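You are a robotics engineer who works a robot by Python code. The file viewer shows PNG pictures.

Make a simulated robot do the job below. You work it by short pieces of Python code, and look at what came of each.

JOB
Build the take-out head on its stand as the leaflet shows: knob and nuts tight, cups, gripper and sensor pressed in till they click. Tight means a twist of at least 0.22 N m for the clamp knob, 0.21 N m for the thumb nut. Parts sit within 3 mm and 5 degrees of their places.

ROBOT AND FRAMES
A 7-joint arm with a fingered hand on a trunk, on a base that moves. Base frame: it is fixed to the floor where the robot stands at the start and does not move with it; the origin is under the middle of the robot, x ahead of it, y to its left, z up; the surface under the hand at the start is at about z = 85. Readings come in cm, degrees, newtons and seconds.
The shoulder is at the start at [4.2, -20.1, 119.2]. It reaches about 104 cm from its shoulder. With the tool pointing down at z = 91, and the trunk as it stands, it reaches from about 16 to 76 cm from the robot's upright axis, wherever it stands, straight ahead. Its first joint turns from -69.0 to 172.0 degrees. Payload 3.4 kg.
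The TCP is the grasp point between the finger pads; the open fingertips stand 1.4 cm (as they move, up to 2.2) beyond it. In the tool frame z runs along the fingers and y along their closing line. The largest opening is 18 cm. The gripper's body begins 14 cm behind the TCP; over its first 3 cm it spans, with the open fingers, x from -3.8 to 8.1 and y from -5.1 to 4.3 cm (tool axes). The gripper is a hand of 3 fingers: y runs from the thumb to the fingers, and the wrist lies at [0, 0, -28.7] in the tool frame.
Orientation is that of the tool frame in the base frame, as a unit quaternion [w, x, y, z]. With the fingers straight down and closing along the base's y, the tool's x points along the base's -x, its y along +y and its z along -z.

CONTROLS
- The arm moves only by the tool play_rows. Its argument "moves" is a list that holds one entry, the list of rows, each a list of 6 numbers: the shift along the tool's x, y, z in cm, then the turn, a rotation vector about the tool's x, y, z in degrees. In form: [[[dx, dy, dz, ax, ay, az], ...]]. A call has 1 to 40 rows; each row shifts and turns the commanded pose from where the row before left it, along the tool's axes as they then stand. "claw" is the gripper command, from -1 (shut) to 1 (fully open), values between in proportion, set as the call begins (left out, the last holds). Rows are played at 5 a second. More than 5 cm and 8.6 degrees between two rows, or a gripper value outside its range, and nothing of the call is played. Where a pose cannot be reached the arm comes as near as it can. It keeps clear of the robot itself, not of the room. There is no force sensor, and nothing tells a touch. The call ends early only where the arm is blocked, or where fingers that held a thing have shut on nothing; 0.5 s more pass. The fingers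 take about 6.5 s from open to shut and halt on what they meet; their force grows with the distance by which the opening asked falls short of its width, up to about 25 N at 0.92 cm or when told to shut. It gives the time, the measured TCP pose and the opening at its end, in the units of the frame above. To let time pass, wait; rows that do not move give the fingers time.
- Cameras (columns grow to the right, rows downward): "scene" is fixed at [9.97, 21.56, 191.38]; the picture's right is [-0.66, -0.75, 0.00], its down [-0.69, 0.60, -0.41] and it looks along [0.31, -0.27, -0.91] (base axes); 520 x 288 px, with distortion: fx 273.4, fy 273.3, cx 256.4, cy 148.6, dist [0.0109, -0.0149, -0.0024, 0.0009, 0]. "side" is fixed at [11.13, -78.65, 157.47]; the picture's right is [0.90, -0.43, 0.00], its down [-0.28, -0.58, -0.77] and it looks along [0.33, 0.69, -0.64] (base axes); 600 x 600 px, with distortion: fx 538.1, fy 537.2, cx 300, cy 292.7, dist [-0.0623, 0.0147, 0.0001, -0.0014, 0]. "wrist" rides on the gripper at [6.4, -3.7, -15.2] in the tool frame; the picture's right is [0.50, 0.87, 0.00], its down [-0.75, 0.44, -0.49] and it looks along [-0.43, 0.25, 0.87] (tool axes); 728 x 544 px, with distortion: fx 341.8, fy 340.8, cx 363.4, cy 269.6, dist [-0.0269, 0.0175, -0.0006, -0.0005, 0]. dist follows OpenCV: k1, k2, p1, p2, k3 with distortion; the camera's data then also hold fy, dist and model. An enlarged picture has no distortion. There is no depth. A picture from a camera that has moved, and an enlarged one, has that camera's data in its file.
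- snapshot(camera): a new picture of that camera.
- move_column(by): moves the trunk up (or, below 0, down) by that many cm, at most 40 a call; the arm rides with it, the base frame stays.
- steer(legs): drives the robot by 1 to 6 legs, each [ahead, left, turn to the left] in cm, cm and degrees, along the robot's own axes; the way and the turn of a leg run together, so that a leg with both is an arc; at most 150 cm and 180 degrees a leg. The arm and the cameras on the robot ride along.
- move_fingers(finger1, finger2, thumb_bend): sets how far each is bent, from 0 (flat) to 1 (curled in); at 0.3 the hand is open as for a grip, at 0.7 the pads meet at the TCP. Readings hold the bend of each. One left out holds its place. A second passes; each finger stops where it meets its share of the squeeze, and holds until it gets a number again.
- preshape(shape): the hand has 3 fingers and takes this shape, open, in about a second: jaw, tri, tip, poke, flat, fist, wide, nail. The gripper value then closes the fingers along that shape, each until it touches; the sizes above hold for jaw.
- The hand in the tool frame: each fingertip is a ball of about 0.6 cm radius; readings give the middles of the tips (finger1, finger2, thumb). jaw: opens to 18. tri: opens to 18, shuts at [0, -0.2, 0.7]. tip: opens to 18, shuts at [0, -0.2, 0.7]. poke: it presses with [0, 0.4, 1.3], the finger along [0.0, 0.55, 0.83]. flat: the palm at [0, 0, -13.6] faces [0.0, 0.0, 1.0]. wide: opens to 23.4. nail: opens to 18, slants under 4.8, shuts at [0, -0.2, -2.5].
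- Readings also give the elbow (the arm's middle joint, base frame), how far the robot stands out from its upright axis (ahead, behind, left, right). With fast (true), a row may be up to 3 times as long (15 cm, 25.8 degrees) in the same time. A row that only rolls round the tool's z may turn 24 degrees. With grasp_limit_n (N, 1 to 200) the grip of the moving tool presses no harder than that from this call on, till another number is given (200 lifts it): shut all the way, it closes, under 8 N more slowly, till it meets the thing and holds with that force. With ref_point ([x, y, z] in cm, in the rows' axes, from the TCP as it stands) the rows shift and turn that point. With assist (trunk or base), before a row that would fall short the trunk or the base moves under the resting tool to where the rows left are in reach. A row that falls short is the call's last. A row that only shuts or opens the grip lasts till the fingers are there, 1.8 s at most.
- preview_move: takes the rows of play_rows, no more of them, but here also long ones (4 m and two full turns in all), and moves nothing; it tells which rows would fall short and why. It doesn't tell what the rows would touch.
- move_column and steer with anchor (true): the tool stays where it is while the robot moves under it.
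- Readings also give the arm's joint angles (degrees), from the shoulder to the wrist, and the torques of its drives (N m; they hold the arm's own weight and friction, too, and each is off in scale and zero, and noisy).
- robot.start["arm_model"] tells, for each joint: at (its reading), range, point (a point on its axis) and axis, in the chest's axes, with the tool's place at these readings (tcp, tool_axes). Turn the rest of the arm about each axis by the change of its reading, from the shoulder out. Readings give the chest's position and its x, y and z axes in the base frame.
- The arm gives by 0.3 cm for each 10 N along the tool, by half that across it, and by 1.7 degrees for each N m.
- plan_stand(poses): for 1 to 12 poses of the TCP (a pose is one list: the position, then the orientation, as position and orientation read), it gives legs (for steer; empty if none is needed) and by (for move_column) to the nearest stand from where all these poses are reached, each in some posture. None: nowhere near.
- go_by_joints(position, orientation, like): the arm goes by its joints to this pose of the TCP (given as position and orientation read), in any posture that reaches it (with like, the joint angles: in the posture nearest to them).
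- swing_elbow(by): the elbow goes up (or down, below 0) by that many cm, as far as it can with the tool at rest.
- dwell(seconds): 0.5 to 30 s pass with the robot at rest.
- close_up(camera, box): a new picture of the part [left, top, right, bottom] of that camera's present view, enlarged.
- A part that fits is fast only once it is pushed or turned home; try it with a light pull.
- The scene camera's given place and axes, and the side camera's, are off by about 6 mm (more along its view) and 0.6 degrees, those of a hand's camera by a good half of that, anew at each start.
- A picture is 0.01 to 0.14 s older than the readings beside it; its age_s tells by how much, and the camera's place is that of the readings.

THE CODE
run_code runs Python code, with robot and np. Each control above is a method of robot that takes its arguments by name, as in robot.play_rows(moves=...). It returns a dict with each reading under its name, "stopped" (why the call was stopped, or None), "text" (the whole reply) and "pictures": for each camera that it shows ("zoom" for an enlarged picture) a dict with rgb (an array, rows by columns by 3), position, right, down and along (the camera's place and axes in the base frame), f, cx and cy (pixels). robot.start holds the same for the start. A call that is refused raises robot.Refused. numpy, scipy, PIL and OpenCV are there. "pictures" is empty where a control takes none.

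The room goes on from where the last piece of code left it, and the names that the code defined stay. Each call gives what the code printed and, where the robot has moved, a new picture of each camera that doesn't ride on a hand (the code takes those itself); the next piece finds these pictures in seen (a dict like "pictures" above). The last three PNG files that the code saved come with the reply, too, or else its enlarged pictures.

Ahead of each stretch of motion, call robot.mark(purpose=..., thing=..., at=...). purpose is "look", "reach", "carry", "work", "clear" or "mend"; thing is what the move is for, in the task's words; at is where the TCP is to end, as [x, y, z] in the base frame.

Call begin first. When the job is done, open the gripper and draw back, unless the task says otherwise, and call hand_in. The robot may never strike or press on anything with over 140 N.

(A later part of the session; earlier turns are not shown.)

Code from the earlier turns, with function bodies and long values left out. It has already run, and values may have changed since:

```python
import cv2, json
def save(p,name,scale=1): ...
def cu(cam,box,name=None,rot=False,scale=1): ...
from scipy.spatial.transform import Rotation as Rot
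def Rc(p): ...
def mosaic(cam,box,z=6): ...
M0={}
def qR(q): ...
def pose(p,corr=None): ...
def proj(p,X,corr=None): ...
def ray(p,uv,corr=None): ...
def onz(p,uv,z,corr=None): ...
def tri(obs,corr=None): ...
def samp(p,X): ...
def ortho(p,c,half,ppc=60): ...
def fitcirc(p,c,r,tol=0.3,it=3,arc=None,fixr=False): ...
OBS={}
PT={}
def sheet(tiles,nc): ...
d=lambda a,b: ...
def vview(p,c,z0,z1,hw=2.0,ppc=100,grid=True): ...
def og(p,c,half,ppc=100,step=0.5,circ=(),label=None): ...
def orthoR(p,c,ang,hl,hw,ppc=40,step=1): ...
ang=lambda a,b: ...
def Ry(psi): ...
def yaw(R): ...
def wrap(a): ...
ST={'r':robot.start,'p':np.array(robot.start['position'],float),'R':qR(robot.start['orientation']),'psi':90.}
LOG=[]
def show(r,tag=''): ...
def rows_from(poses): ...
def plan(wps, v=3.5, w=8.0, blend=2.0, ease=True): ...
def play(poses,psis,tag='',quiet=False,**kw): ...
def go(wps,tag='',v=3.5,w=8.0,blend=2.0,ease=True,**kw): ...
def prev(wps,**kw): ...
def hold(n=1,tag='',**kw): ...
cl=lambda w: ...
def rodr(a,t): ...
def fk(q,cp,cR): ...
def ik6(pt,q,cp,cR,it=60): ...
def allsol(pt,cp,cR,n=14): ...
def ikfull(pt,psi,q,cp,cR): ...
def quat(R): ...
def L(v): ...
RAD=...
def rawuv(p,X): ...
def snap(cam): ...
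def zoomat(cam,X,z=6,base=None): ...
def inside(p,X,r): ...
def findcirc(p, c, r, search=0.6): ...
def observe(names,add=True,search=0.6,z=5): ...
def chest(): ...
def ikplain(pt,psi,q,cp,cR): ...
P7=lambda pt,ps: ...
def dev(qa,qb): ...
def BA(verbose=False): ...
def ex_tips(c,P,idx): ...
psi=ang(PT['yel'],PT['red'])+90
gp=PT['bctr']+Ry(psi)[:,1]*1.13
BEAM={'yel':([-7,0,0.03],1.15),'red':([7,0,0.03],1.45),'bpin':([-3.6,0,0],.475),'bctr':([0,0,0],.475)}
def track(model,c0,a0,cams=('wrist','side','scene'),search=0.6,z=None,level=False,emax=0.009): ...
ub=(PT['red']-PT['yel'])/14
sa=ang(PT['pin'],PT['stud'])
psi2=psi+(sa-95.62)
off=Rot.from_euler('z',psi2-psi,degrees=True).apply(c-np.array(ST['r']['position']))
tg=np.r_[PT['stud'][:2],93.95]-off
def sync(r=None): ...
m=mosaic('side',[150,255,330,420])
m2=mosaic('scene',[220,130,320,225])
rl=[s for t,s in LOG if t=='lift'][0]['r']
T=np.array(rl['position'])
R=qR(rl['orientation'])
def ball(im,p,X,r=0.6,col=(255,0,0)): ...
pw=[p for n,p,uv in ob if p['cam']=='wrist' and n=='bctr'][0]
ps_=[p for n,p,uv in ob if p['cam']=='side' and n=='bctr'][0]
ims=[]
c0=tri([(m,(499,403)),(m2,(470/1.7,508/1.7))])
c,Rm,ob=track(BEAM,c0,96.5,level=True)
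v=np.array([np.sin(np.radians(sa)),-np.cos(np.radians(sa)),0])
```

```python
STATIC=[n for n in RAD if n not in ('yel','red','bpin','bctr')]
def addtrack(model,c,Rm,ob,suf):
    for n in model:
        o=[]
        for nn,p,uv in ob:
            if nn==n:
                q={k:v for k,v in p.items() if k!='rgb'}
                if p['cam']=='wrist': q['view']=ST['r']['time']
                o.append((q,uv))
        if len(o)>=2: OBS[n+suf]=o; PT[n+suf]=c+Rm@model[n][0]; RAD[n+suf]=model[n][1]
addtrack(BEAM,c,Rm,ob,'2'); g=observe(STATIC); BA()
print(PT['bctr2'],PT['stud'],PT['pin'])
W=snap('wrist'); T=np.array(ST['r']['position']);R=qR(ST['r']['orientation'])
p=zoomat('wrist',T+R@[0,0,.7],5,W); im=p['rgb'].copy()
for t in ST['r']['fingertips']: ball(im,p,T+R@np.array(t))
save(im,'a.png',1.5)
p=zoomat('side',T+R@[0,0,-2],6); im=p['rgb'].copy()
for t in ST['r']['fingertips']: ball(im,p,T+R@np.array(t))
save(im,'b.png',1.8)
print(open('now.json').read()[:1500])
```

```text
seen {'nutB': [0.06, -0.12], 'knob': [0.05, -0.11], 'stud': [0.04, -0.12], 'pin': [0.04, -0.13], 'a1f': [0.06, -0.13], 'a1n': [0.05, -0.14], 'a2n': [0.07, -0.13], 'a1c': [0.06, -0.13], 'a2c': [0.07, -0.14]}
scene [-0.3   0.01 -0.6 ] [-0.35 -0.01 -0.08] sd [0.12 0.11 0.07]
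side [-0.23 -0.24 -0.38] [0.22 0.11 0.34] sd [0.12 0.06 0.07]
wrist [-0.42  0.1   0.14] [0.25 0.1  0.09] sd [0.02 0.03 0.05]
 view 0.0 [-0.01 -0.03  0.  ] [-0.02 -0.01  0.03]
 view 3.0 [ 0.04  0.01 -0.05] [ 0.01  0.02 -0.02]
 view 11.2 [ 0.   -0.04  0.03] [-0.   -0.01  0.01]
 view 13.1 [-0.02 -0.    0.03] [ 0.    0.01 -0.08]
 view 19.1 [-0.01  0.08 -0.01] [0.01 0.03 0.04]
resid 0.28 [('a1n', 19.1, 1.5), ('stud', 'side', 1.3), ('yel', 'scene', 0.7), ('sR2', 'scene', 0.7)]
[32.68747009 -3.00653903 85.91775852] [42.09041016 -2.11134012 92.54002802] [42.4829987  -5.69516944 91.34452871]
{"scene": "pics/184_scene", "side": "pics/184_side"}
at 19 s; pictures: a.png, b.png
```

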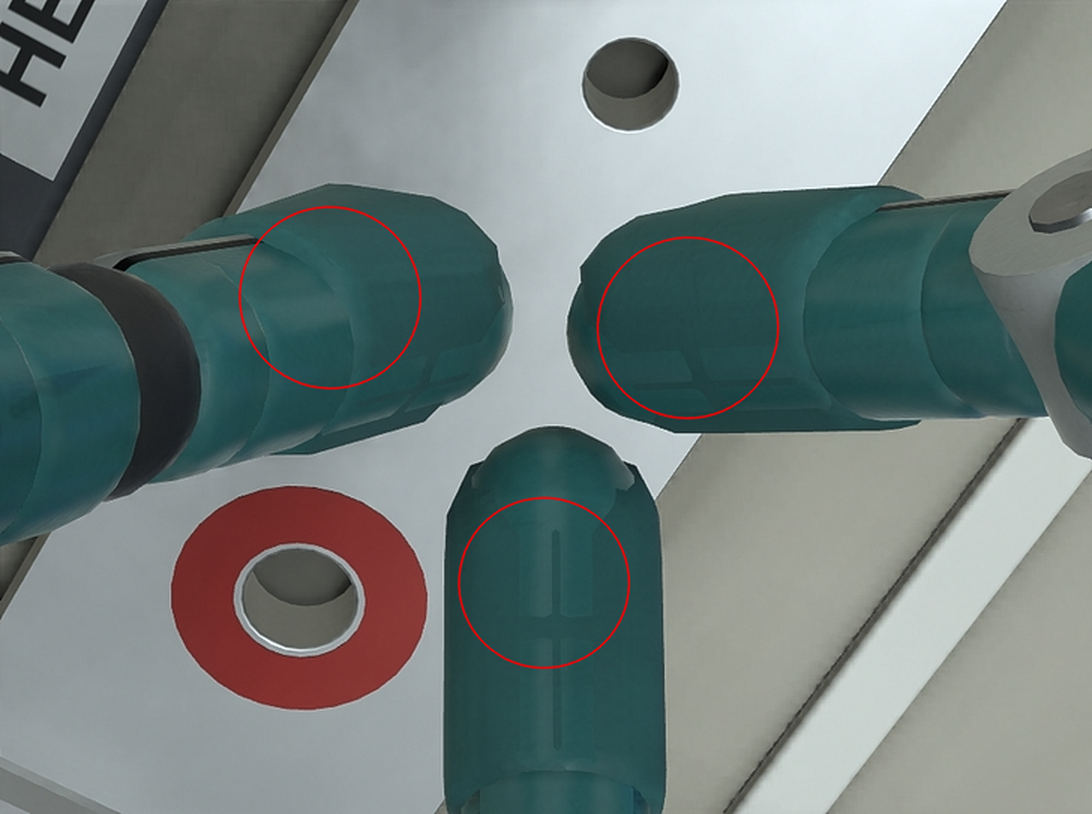

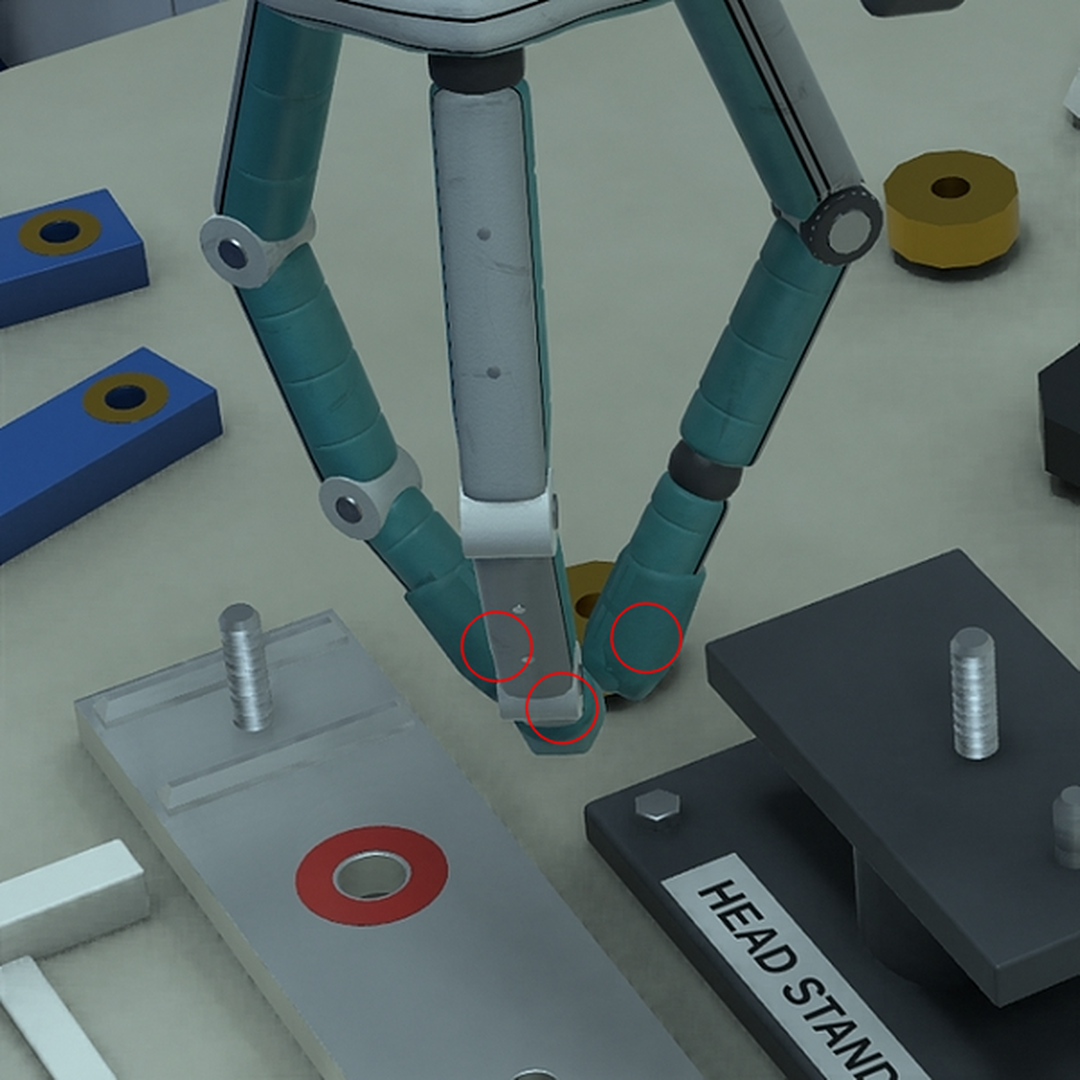

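```python
ZT=84.92
bc=PT['bctr2'].copy(); ba=ang(PT['yel2'],PT['red2']); psi=ba+90
gp=bc+Ry(psi)[:,1]*1.42
robot.mark(purpose='mend',thing='dropped beam',at=L([gp[0],gp[1],86.2]))
go([([gp[0],gp[1],88.0],psi)],'hover',v=0.8,claw=cl(8.4))
def tool(X,r=None):
    r=r or ST['r']; return (np.asarray(X)-r['position'])@qR(r['orientation'])
def tipsW(r=None):
    r=r or ST['r']; return np.array(r['position'])+np.array(r['fingertips'])@qR(r['orientation']).T
def tipview(cam,name,z=3,scale=1.4,at=None):
    p=zoomat(cam,tipsW().mean(0) if at is None else at,z); im=p['rgb'].copy()
    for X in tipsW(): ball(im,p,X)
    save(im,name,scale); return p
g=observe(['yel2','red2','bpin2','bctr2'],z=3.5)
print('beam centre in tool',tool(bc).round(2))
p=tipview('wrist','a.png'); p=tipview('side','b.png',6,1.5)
```

```text
hover t 22.5 pos [31.44, -3.19, 88.13] err [ 0.17 -0.05  0.13] rot err [-0.08  0.08 -0.13] psi 185.5 w 8.38 stop None
   q [76.1, 28.4, -110.9, 114.2, -113.6, 71.1, 86.7] tq [18.93, 0.71, 7.0, 3.77, 0.82, -0.16, 0.1] tips [[4.2, 2.36, 0.69], [-4.21, 2.41, 0.8], [0.15, -4.75, 0.85]]
seen {'yel2': [-0.09, 0.04], 'red2': [-0.11, 0.14], 'bpin2': [-0.09, 0.07], 'bctr2': [-0.1, 0.1]}
beam centre in tool [-0.07 -1.26  2.21]
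at 23 s; pictures: scene, side, a.png, b.png
```

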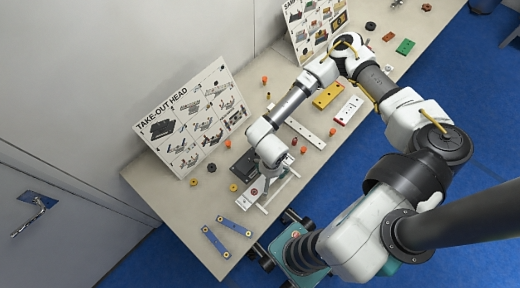

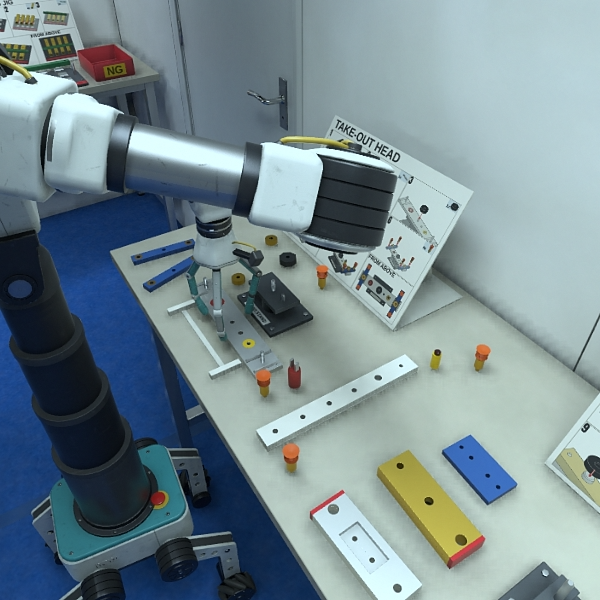

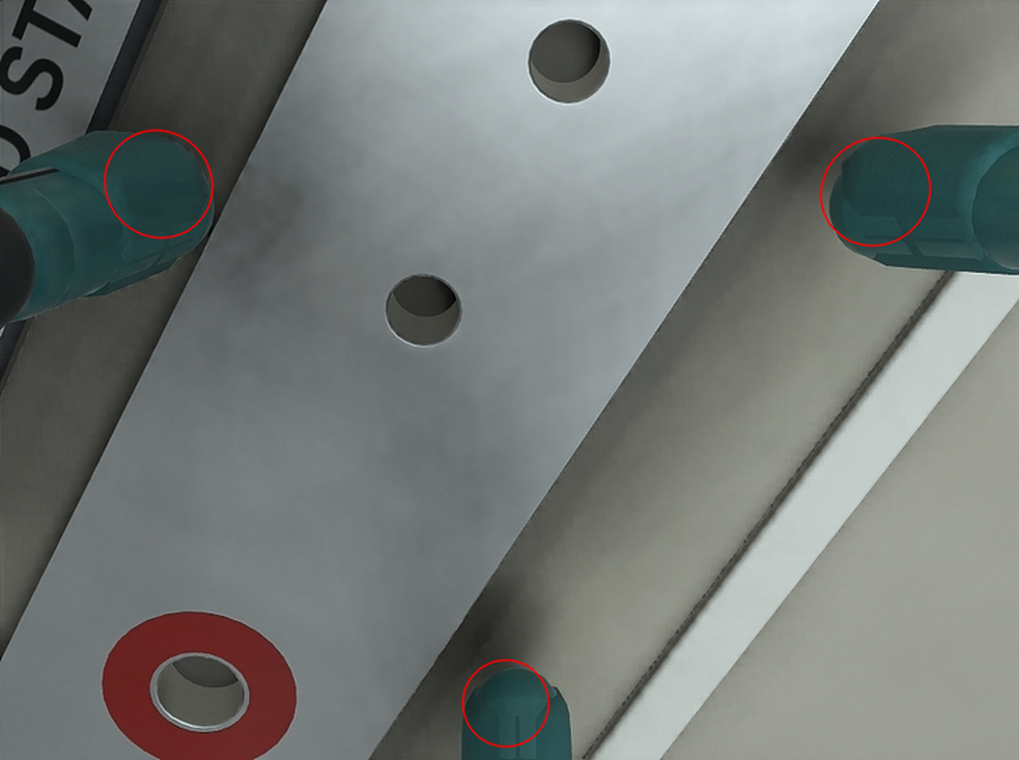

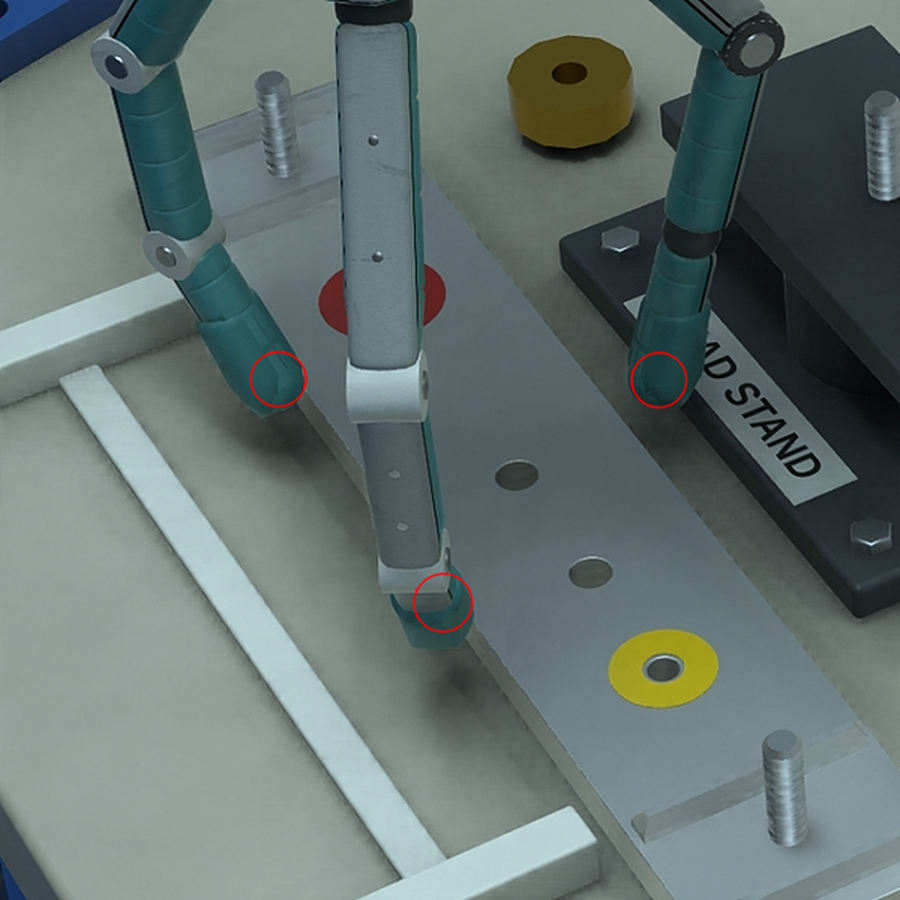

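```python
go([([gp[0]-0.05,gp[1],86.2],psi)],'down',v=0.8)
p=tipview('side','c.png',6,1.5)
r=hold(2,'close',claw=-1,grasp_limit_n=10)
c,Rm,ob=track(BEAM,bc,ba,cams=('wrist','side'))
print('tips world',tipsW().round(2))
p=tipview('wrist','a.png'); p=tipview('side','b.png',6,1.5)
```

```text
down t 23.8 pos [31.2, -2.99, 86.36] err [-0.02  0.15  0.16] rot err [-0.08  0.08 -0.13] psi 185.5 w 8.42 stop None
   q [74.5, 27.9, -111.5, 112.7, -115.2, 70.2, 86.5] tq [17.46, -0.08, 5.9, 4.15, 0.72, 0.01, 0.2] tips [[4.2, 2.36, 0.69], [-4.21, 2.41, 0.8], [0.15, -4.75, 0.85]]
close t 27.4 pos [31.13, -3.1, 86.44] err [-0.09  0.04  0.24] rot err [ 0.    0.   -0.05] psi 185.5 w 6.3 stop None
   q [74.4, 28.0, -111.6, 112.9, -115.6, 70.1, 86.7] tq [19.23, 0.96, 6.26, 3.55, 0.55, 0.35, 0.16] tips [[2.02, 1.6, 0.57], [-1.91, 1.5, 0.59], [0.01, -4.78, 0.71]]
centre [32.78 -3.   85.91] angle 95.38 slope 0.07
   [('yel', 'wrist', [-0.01, -0.01]), ('red', 'wrist', [0.0, 0.05]), ('bpin', 'wrist', [-0.01, 0.0]), ('bctr', 'wrist', [-0.01, 0.03]), ('sL', 'wrist', [-0.01, 0.09]), ('yel', 'side', [0.0, 0.01]), ('red', 'side', [0.0, -0.01]), ('bpin', 'side', [-0.0, -0.02]), ('bctr', 'side', [-0.0, -0.02]), ('sR', 'side', [0.0, 0.0]), ('sL', 'side', [-0.0, 0.0])]
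tips world [[29.73 -5.26 85.87]
 [29.46 -1.34 85.85]
 [35.89 -2.66 85.73]]
at 27 s; pictures: scene, side, c.png, a.png, b.png
```

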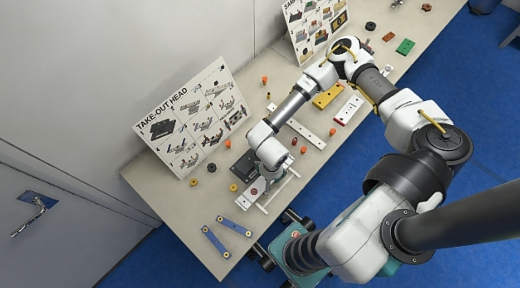

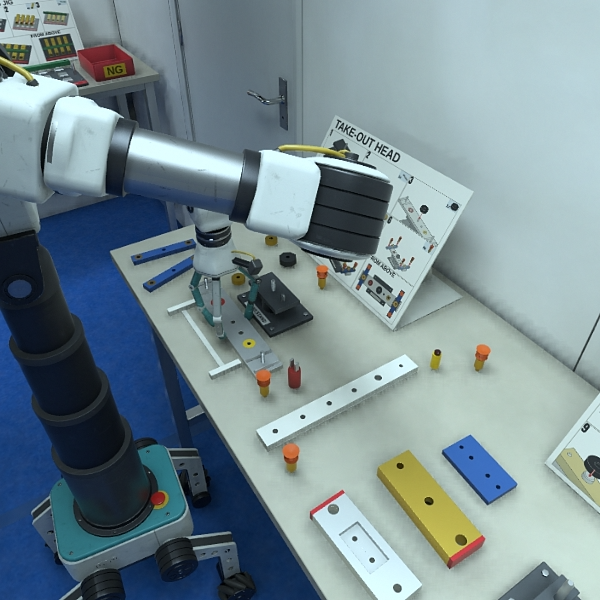

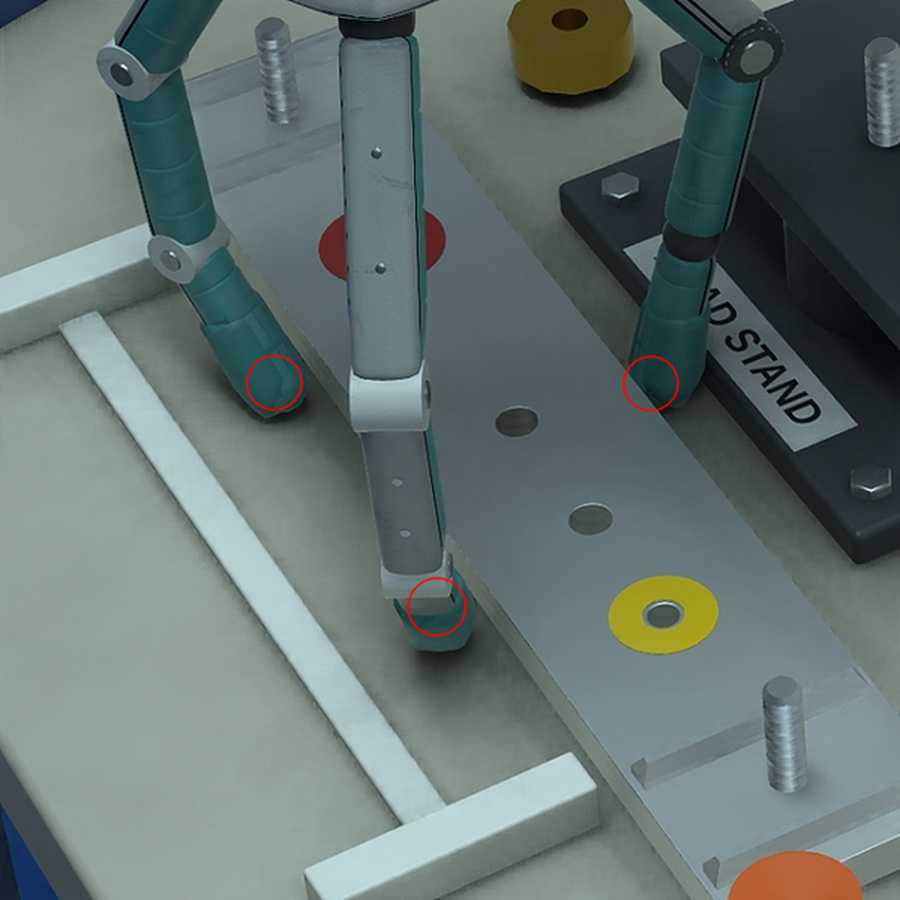

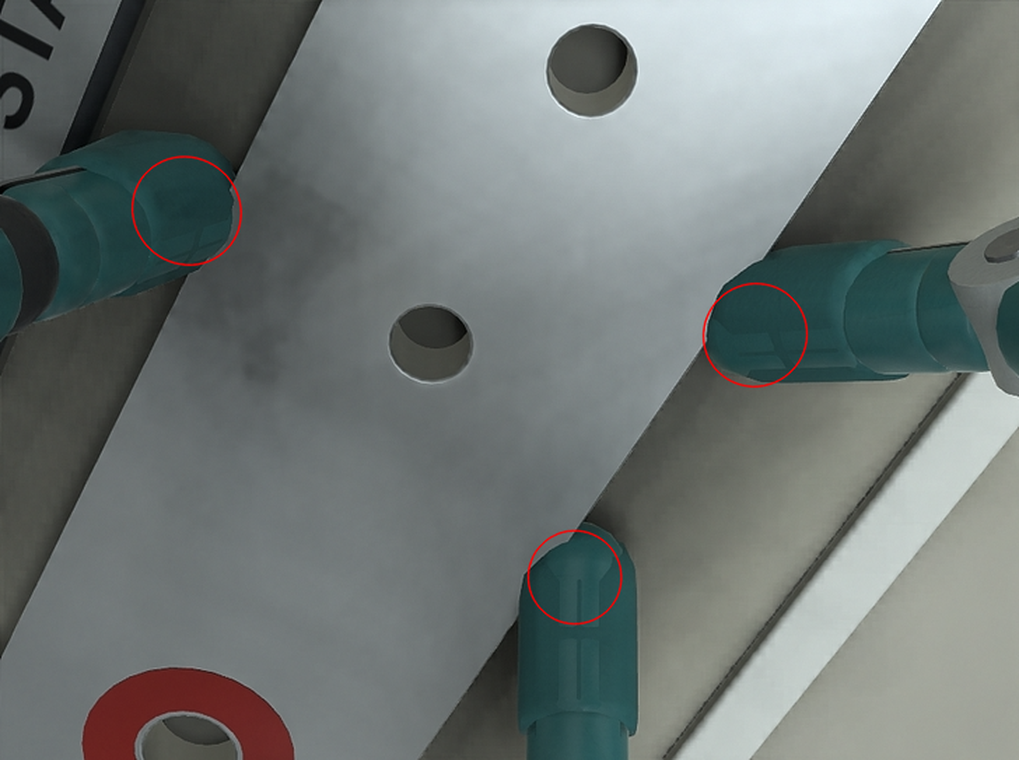

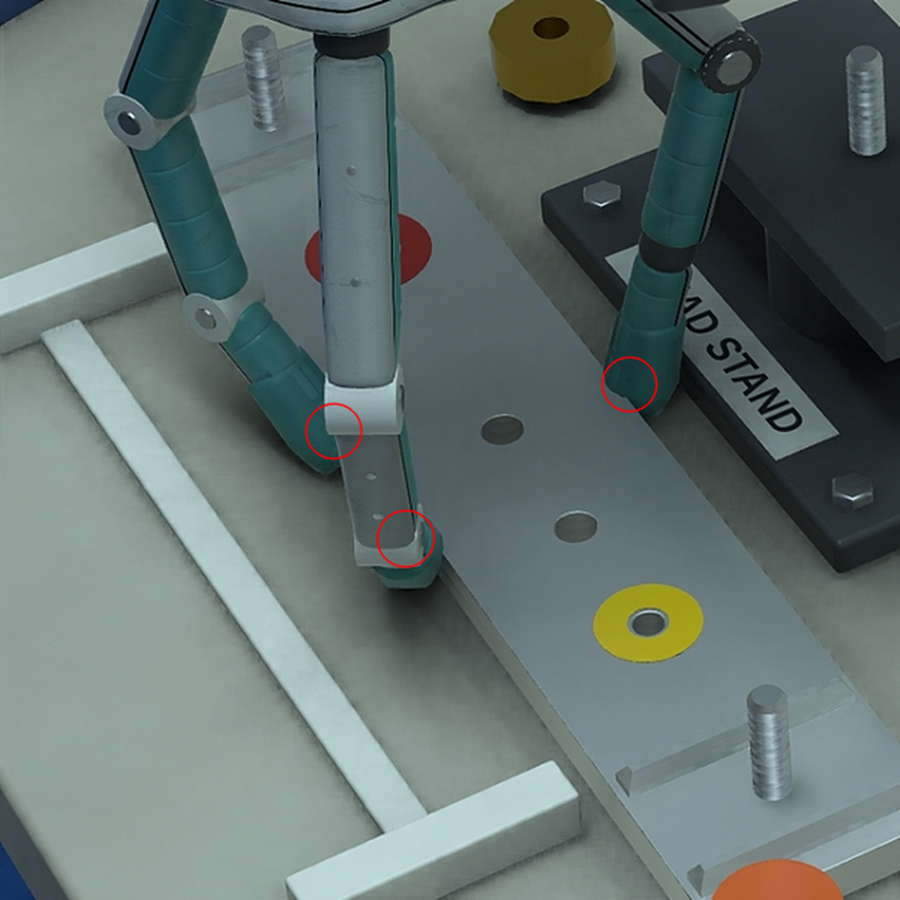

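```python
robot.mark(purpose='mend',thing='dropped beam',at=L([gp[0],gp[1],85.8]))
go([([gp[0]-0.05,gp[1],85.5],psi)],'press',v=0.25,grasp_limit_n=5)
c,Rm,ob=track(BEAM,bc,ba,cams=('wrist','side'))
print('tips world',tipsW().round(2))
p=tipview('wrist','a.png'); p=tipview('side','b.png',6,1.5)
```

```text
press t 28.6 pos [31.16, -3.04, 86.35] err [-0.06  0.1   0.85] rot err [ 0.18 -0.32 -0.05] psi 185.5 w 6.44 stop None
   q [74.2, 27.9, -111.5, 112.8, -115.9, 70.1, 86.8] tq [15.0, 0.67, 3.6, 0.82, -0.7, -0.16, 0.14] tips [[2.2, 1.4, 0.57], [-2.02, 1.46, 0.62], [0.02, -4.91, 0.68]]
centre [32.77 -3.08 85.97] angle 95.36 slope -0.01
   [('yel', 'wrist', [0.04, -0.03]), ('red', 'wrist', [0.05, -0.07]), ('bpin', 'wrist', [0.04, -0.05]), ('bctr', 'wrist', [0.04, -0.05]), ('sL', 'wrist', [0.05, -0.08]), ('yel', 'side', [-0.0, 0.01]), ('red', 'side', [0.0, 0.02]), ('bpin', 'side', [-0.01, -0.01]), ('bctr', 'side', [-0.01, -0.01]), ('sR', 'side', [0.0, 0.0]), ('sL', 'side', [-0.0, 0.01])]
tips world [[29.98 -5.36 85.77]
 [29.52 -1.17 85.73]
 [36.05 -2.59 85.7 ]]
at 29 s; pictures: scene, side, a.png, b.png
```

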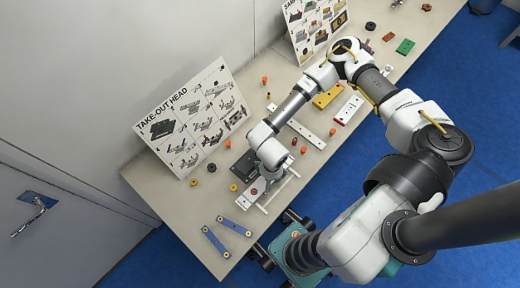

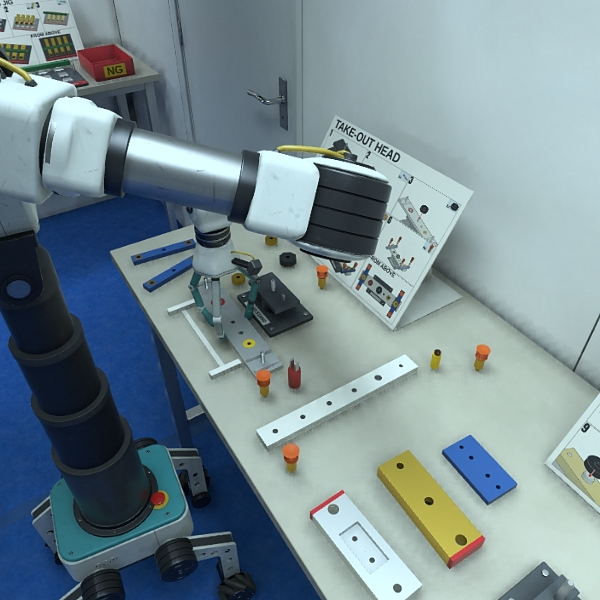

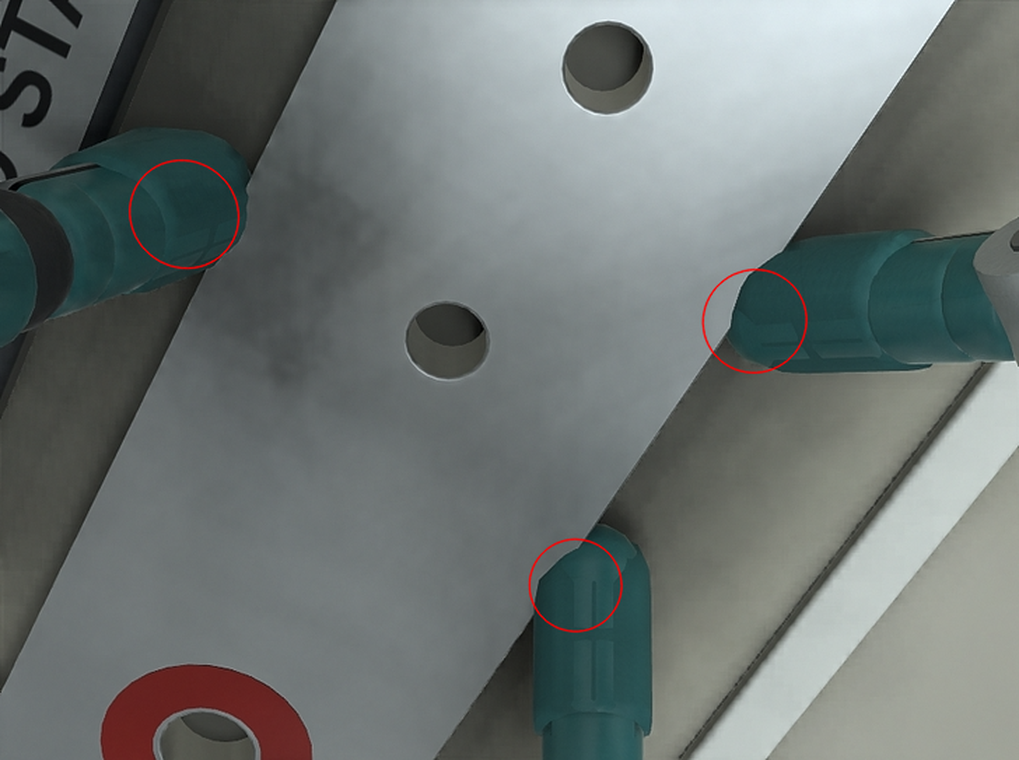

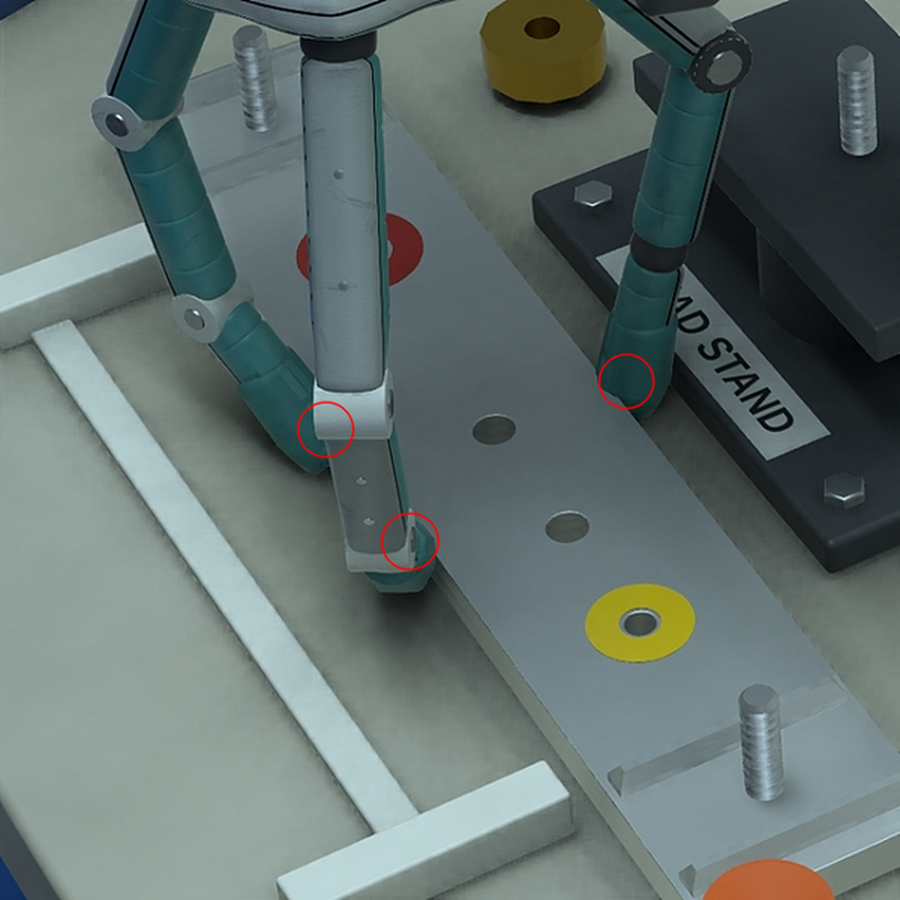

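```python
robot.mark(purpose='mend',thing='beam back onto its rest',at=L([gp[0]-6.5,gp[1]-0.8,87.5]))
go([([gp[0]-0.1,gp[1],87.85],psi)],'lift',v=0.7,grasp_limit_n=7)
c,Rm,ob=track(BEAM,bc+[0.1,0,1.65],ba,cams=('wrist','side'),search=0.8)
print('tips world',tipsW().round(2),'beam in tool',tool(c).round(2),'roll',np.degrees(Rm[2,1]).round(2))
p=tipview('wrist','a.png'); p=tipview('side','b.png',3.5,1.5)
```

```text
lift t 30.2 pos [31.13, -3.13, 87.86] err [-0.04  0.01  0.01] rot err [0.15 0.33 0.04] psi 185.5 w 6.39 stop None
   q [75.4, 28.5, -110.5, 114.2, -114.0, 71.4, 86.7] tq [21.14, 0.38, 9.11, 5.41, 1.2, 0.05, 0.2] tips [[2.2, 1.4, 0.57], [-1.91, 1.52, 0.65], [0.02, -4.91, 0.68]]
centre [32.89 -3.2  87.44] angle 95.74 slope 0.40
   [('yel', 'wrist', [-0.07, 0.1]), ('red', 'wrist', [-0.07, 0.01]), ('bpin', 'wrist', [-0.07, 0.07]), ('bctr', 'wrist', [-0.07, 0.06]), ('sL', 'wrist', [-0.07, -0.02]), ('yel', 'side', [0.01, 0.01]), ('bpin', 'side', [0.01, -0.01]), ('bctr', 'side', [0.01, -0.01]), ('sR', 'side', [-0.0, -0.0]), ('sL', 'side', [0.02, -0.01])]
tips world [[29.94 -5.45 87.29]
 [29.43 -1.37 87.22]
 [36.02 -2.68 87.15]] beam in tool [ 0.24 -1.75  0.41] roll 0.34
at 30 s; pictures: scene, side, a.png, b.png
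```

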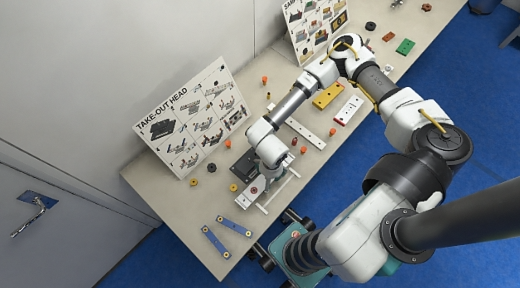

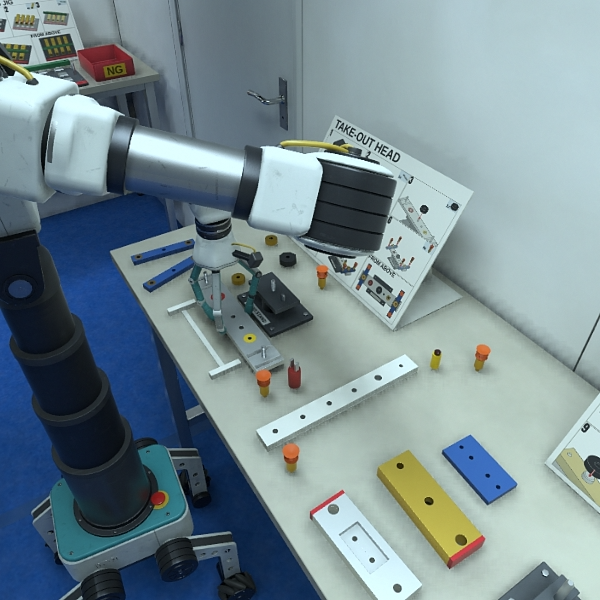

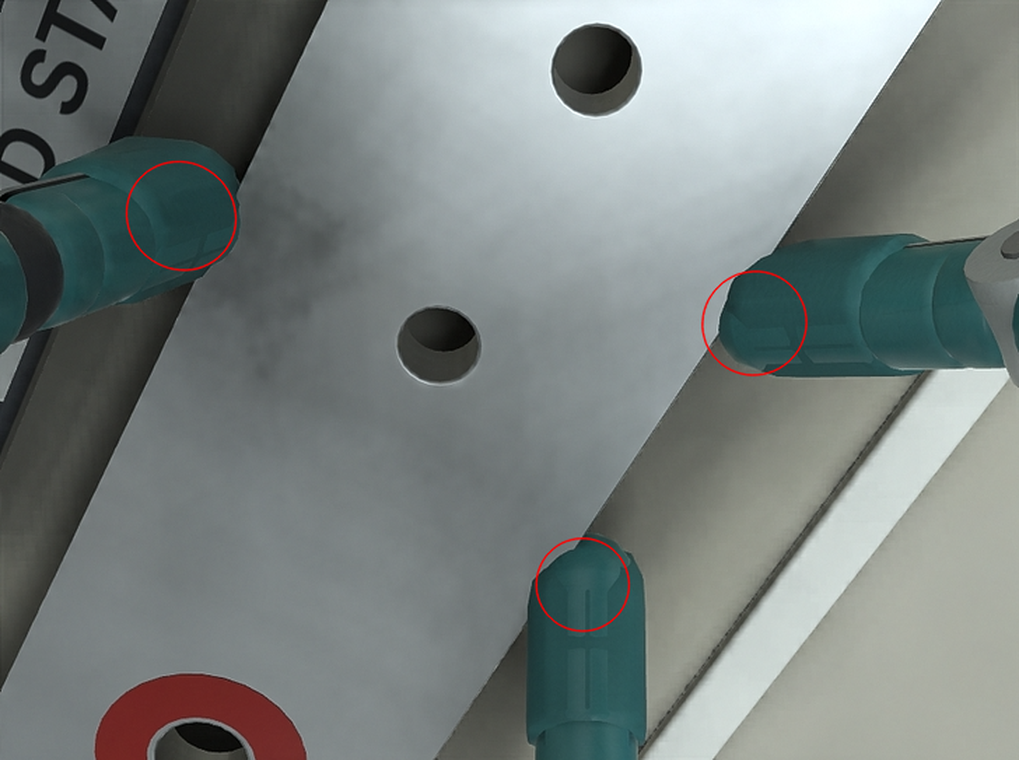

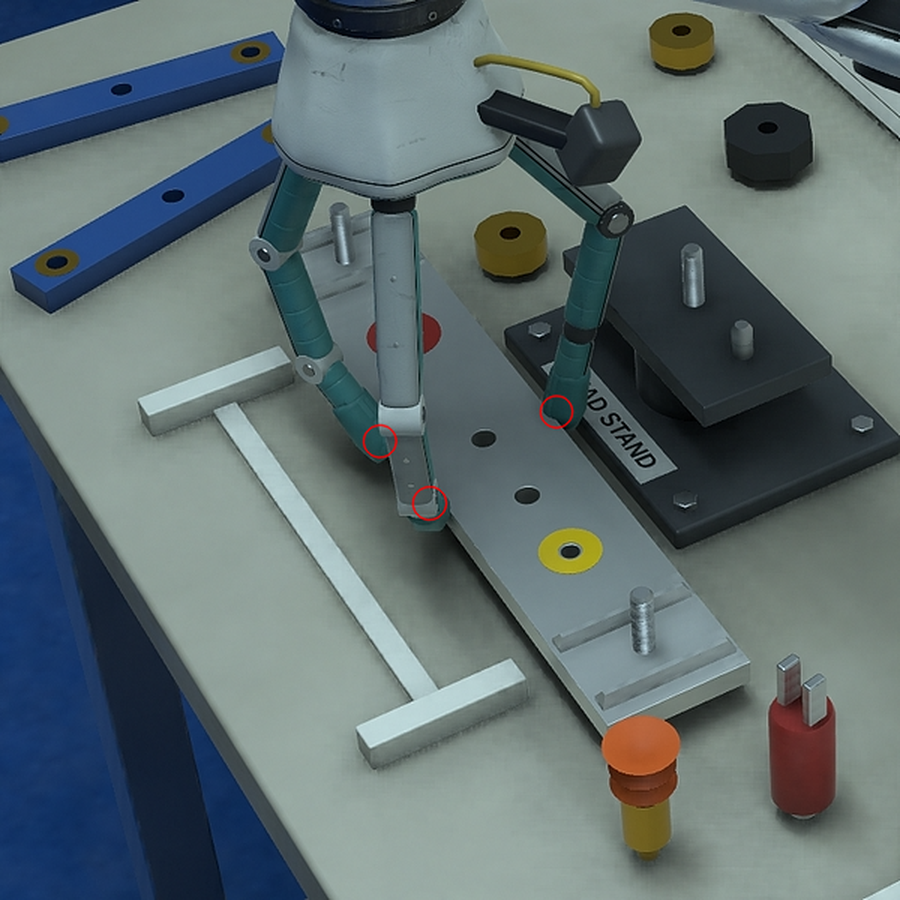

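```python
dxy=np.r_[PT['bctr'][:2]+[0.15,0]-c[:2],0]; p0=ST['p'].copy()
go([(p0+dxy*0.1+[0,0,0.15],psi),(p0+dxy+[0,0,0.15],psi),(p0+dxy+[0,0,-0.4],psi)],'torest',v=0.8,blend=0.4)
c,Rm,ob=track(BEAM,PT['bctr']+[0.15,0,0],95.7,cams=('wrist','side'),search=0.8)
print('tips world',tipsW().round(2),'beam in tool',tool(c).round(2),'roll',np.degrees(Rm[2,1]).round(2))
p=tipview('wrist','a.png'); p=tipview('side','b.png',3.5,1.5)
```

```text
torest t 32.7 pos [24.67, -3.57, 87.54] err [0.06 0.23 0.09] rot err [-0.16 -0.01 -0.13] psi 185.5 w 6.38 stop None
   q [72.5, 27.7, -112.4, 122.8, -120.8, 74.7, 97.2] tq [16.65, -0.36, 6.56, 5.79, 1.04, -0.1, 0.19] tips [[2.23, 1.32, 0.52], [-1.99, 1.36, 0.59], [0.02, -4.91, 0.68]]
centre [26.45 -3.75 87.15] angle 95.68 slope -0.13
   [('yel', 'wrist', [0.06, -0.06]), ('red', 'wrist', [0.05, -0.06]), ('bpin', 'wrist', [0.06, -0.07]), ('bctr', 'wrist', [0.05, -0.06]), ('sL', 'wrist', [0.03, -0.04]), ('yel', 'side', [0.0, 0.01]), ('red', 'side', [-0.02, 0.02]), ('bpin', 'side', [-0.01, 0.0]), ('bctr', 'side', [-0.01, 0.01]), ('sR', 'side', [-0.0, -0.01])]
tips world [[23.56 -5.91 87.03]
 [23.13 -1.72 86.94]
 [29.56 -3.13 86.86]] beam in tool [ 0.35 -1.75  0.39] roll 0.18
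at 33 s; pictures: scene, side, a.png, b.png
```

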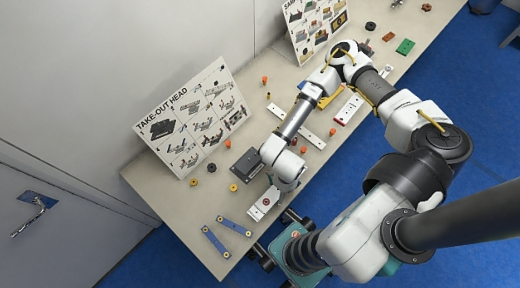

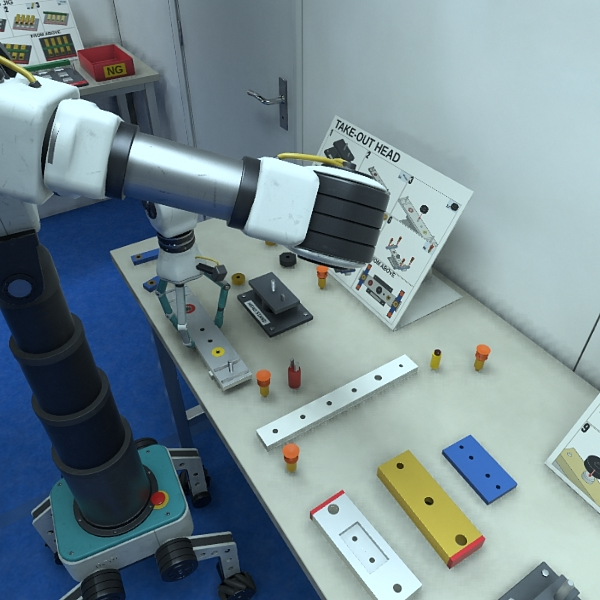

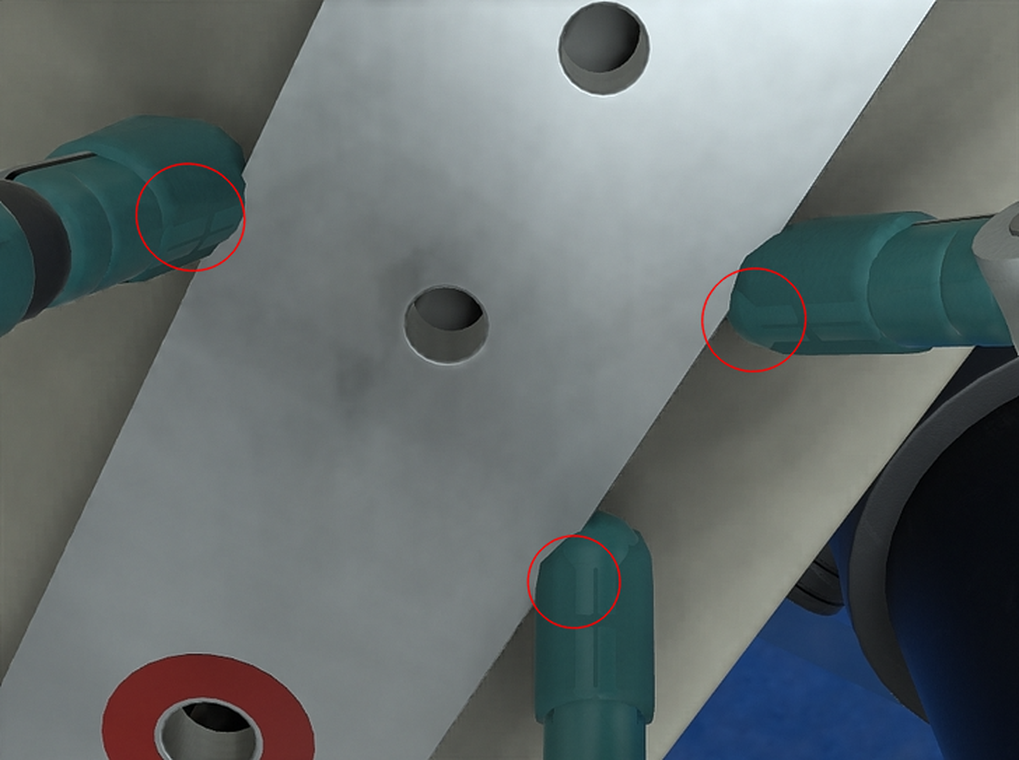

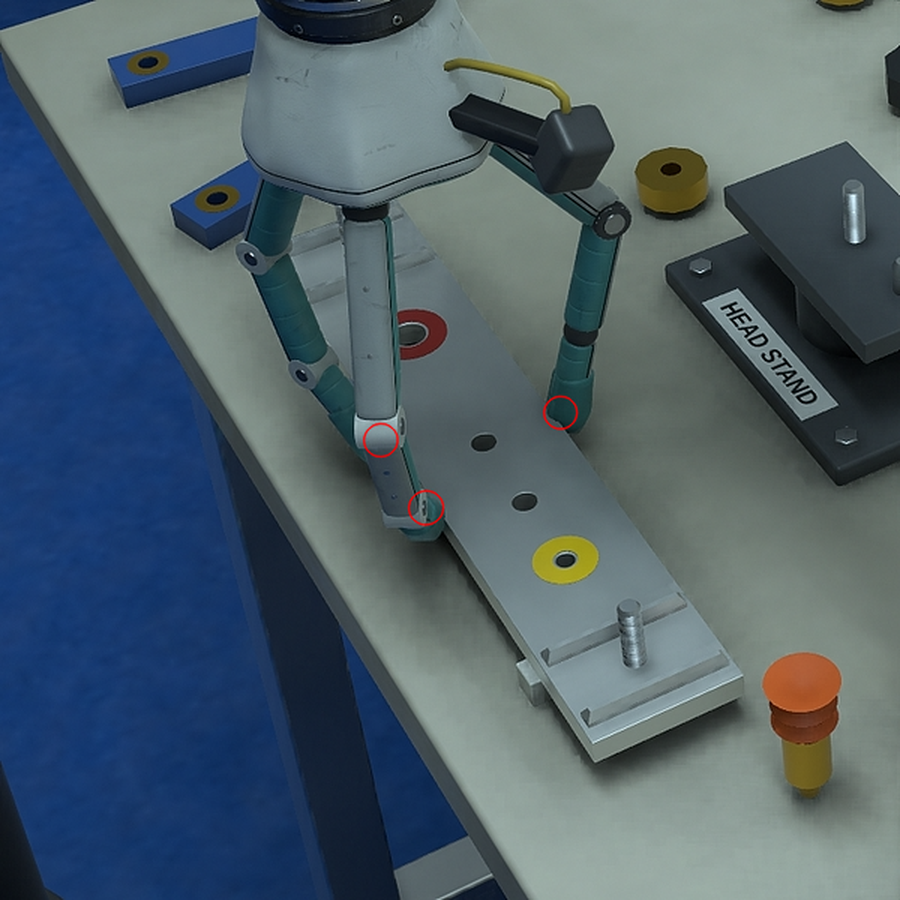

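```python
bc=c.copy(); psi=95.68+90
gp=bc+Ry(psi)[:,1]*1.45
robot.mark(purpose='mend',thing='beam, deeper grip',at=L([gp[0],gp[1],86.95]))
hold(1,'open',claw=cl(8.8))
go([([gp[0]-0.03,gp[1]-0.15,86.8],psi)],'down',v=0.5)
hold(2,'close',claw=-1,grasp_limit_n=10)
robot.mark(purpose='carry',thing='beam onto the stand',at=[40.5,-2.3,91.1])
go([([gp[0],gp[1]-0.1,89],psi)],'lift',v=0.7,grasp_limit_n=8)
c,Rm,ob=track(BEAM,bc+[0.15,0,2.1],95.7,cams=('wrist','side'),search=0.8)
print('tips world',tipsW().round(2),'beam in tool',tool(c).round(2),'roll',np.degrees(Rm[2,1]).round(2))
p=tipview('wrist','a.png'); p=tipview('side','b.png',3.5,1.5)
```

```text
open t 34.4 pos [24.65, -3.69, 87.49] err [0.04 0.11 0.04] rot err [-0.16 -0.01 -0.13] psi 185.5 w 8.92 stop None
   q [72.3, 27.7, -112.5, 122.6, -121.0, 74.6, 97.1] tq [17.12, 0.07, 6.45, 5.44, 0.8, -0.01, 0.17] tips [[4.35, 2.48, 0.75], [-4.34, 2.55, 0.72], [0.0, -5.24, 0.67]]
down t 35.5 pos [24.82, -3.96, 86.81] err [-0.15  0.09  0.01] rot err [-0.16 -0.01 -0.33] psi 185.7 w 8.71 stop None
   q [72.0, 28.1, -112.8, 122.0, -121.4, 74.0, 96.4] tq [16.55, 0.73, 6.13, 4.74, 0.81, -0.14, 0.09] tips [[4.35, 2.48, 0.75], [-4.34, 2.55, 0.72], [-0.03, -5.0, 0.69]]
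close t 40.3 pos [24.95, -4.04, 86.7] err [-0.02  0.01 -0.1 ] rot err [-0.25  0.07 -0.33] psi 185.7 w 5.47 stop None
   q [71.9, 28.2, -112.9, 121.8, -121.4, 73.8, 96.2] tq [18.54, 0.48, 7.29, 5.35, 1.1, -0.1, 0.09] tips [[1.46, 0.78, 0.43], [0.36, 0.82, 0.49], [-0.06, -5.34, 0.71]]
lift t 41.9 pos [25.02, -3.89, 89.06] err [0.02 0.11 0.06] rot err [-0.08  0.08 -0.33] psi 185.7 w 5.54 stop None
   q [74.4, 28.3, -112.0, 124.0, -118.8, 75.0, 96.9] tq [19.47, 0.66, 7.85, 5.71, 1.2, 0.07, 0.19] tips [[1.46, 0.92, 0.44], [0.15, 0.67, 0.58], [-0.02, -5.48, 0.71]]
centre [26.57 -3.43 89.55] angle 95.95 slope -0.66
   [('sR', 'side', [0.0, 0.0])]
tips world [[24.24 -5.43 88.62]
 [24.37 -4.1  88.48]
 [30.47 -3.36 88.34]] beam in tool [-0.31 -1.58 -0.49] roll 0.0
at 42 s; pictures: scene, side, a.png, b.png
```

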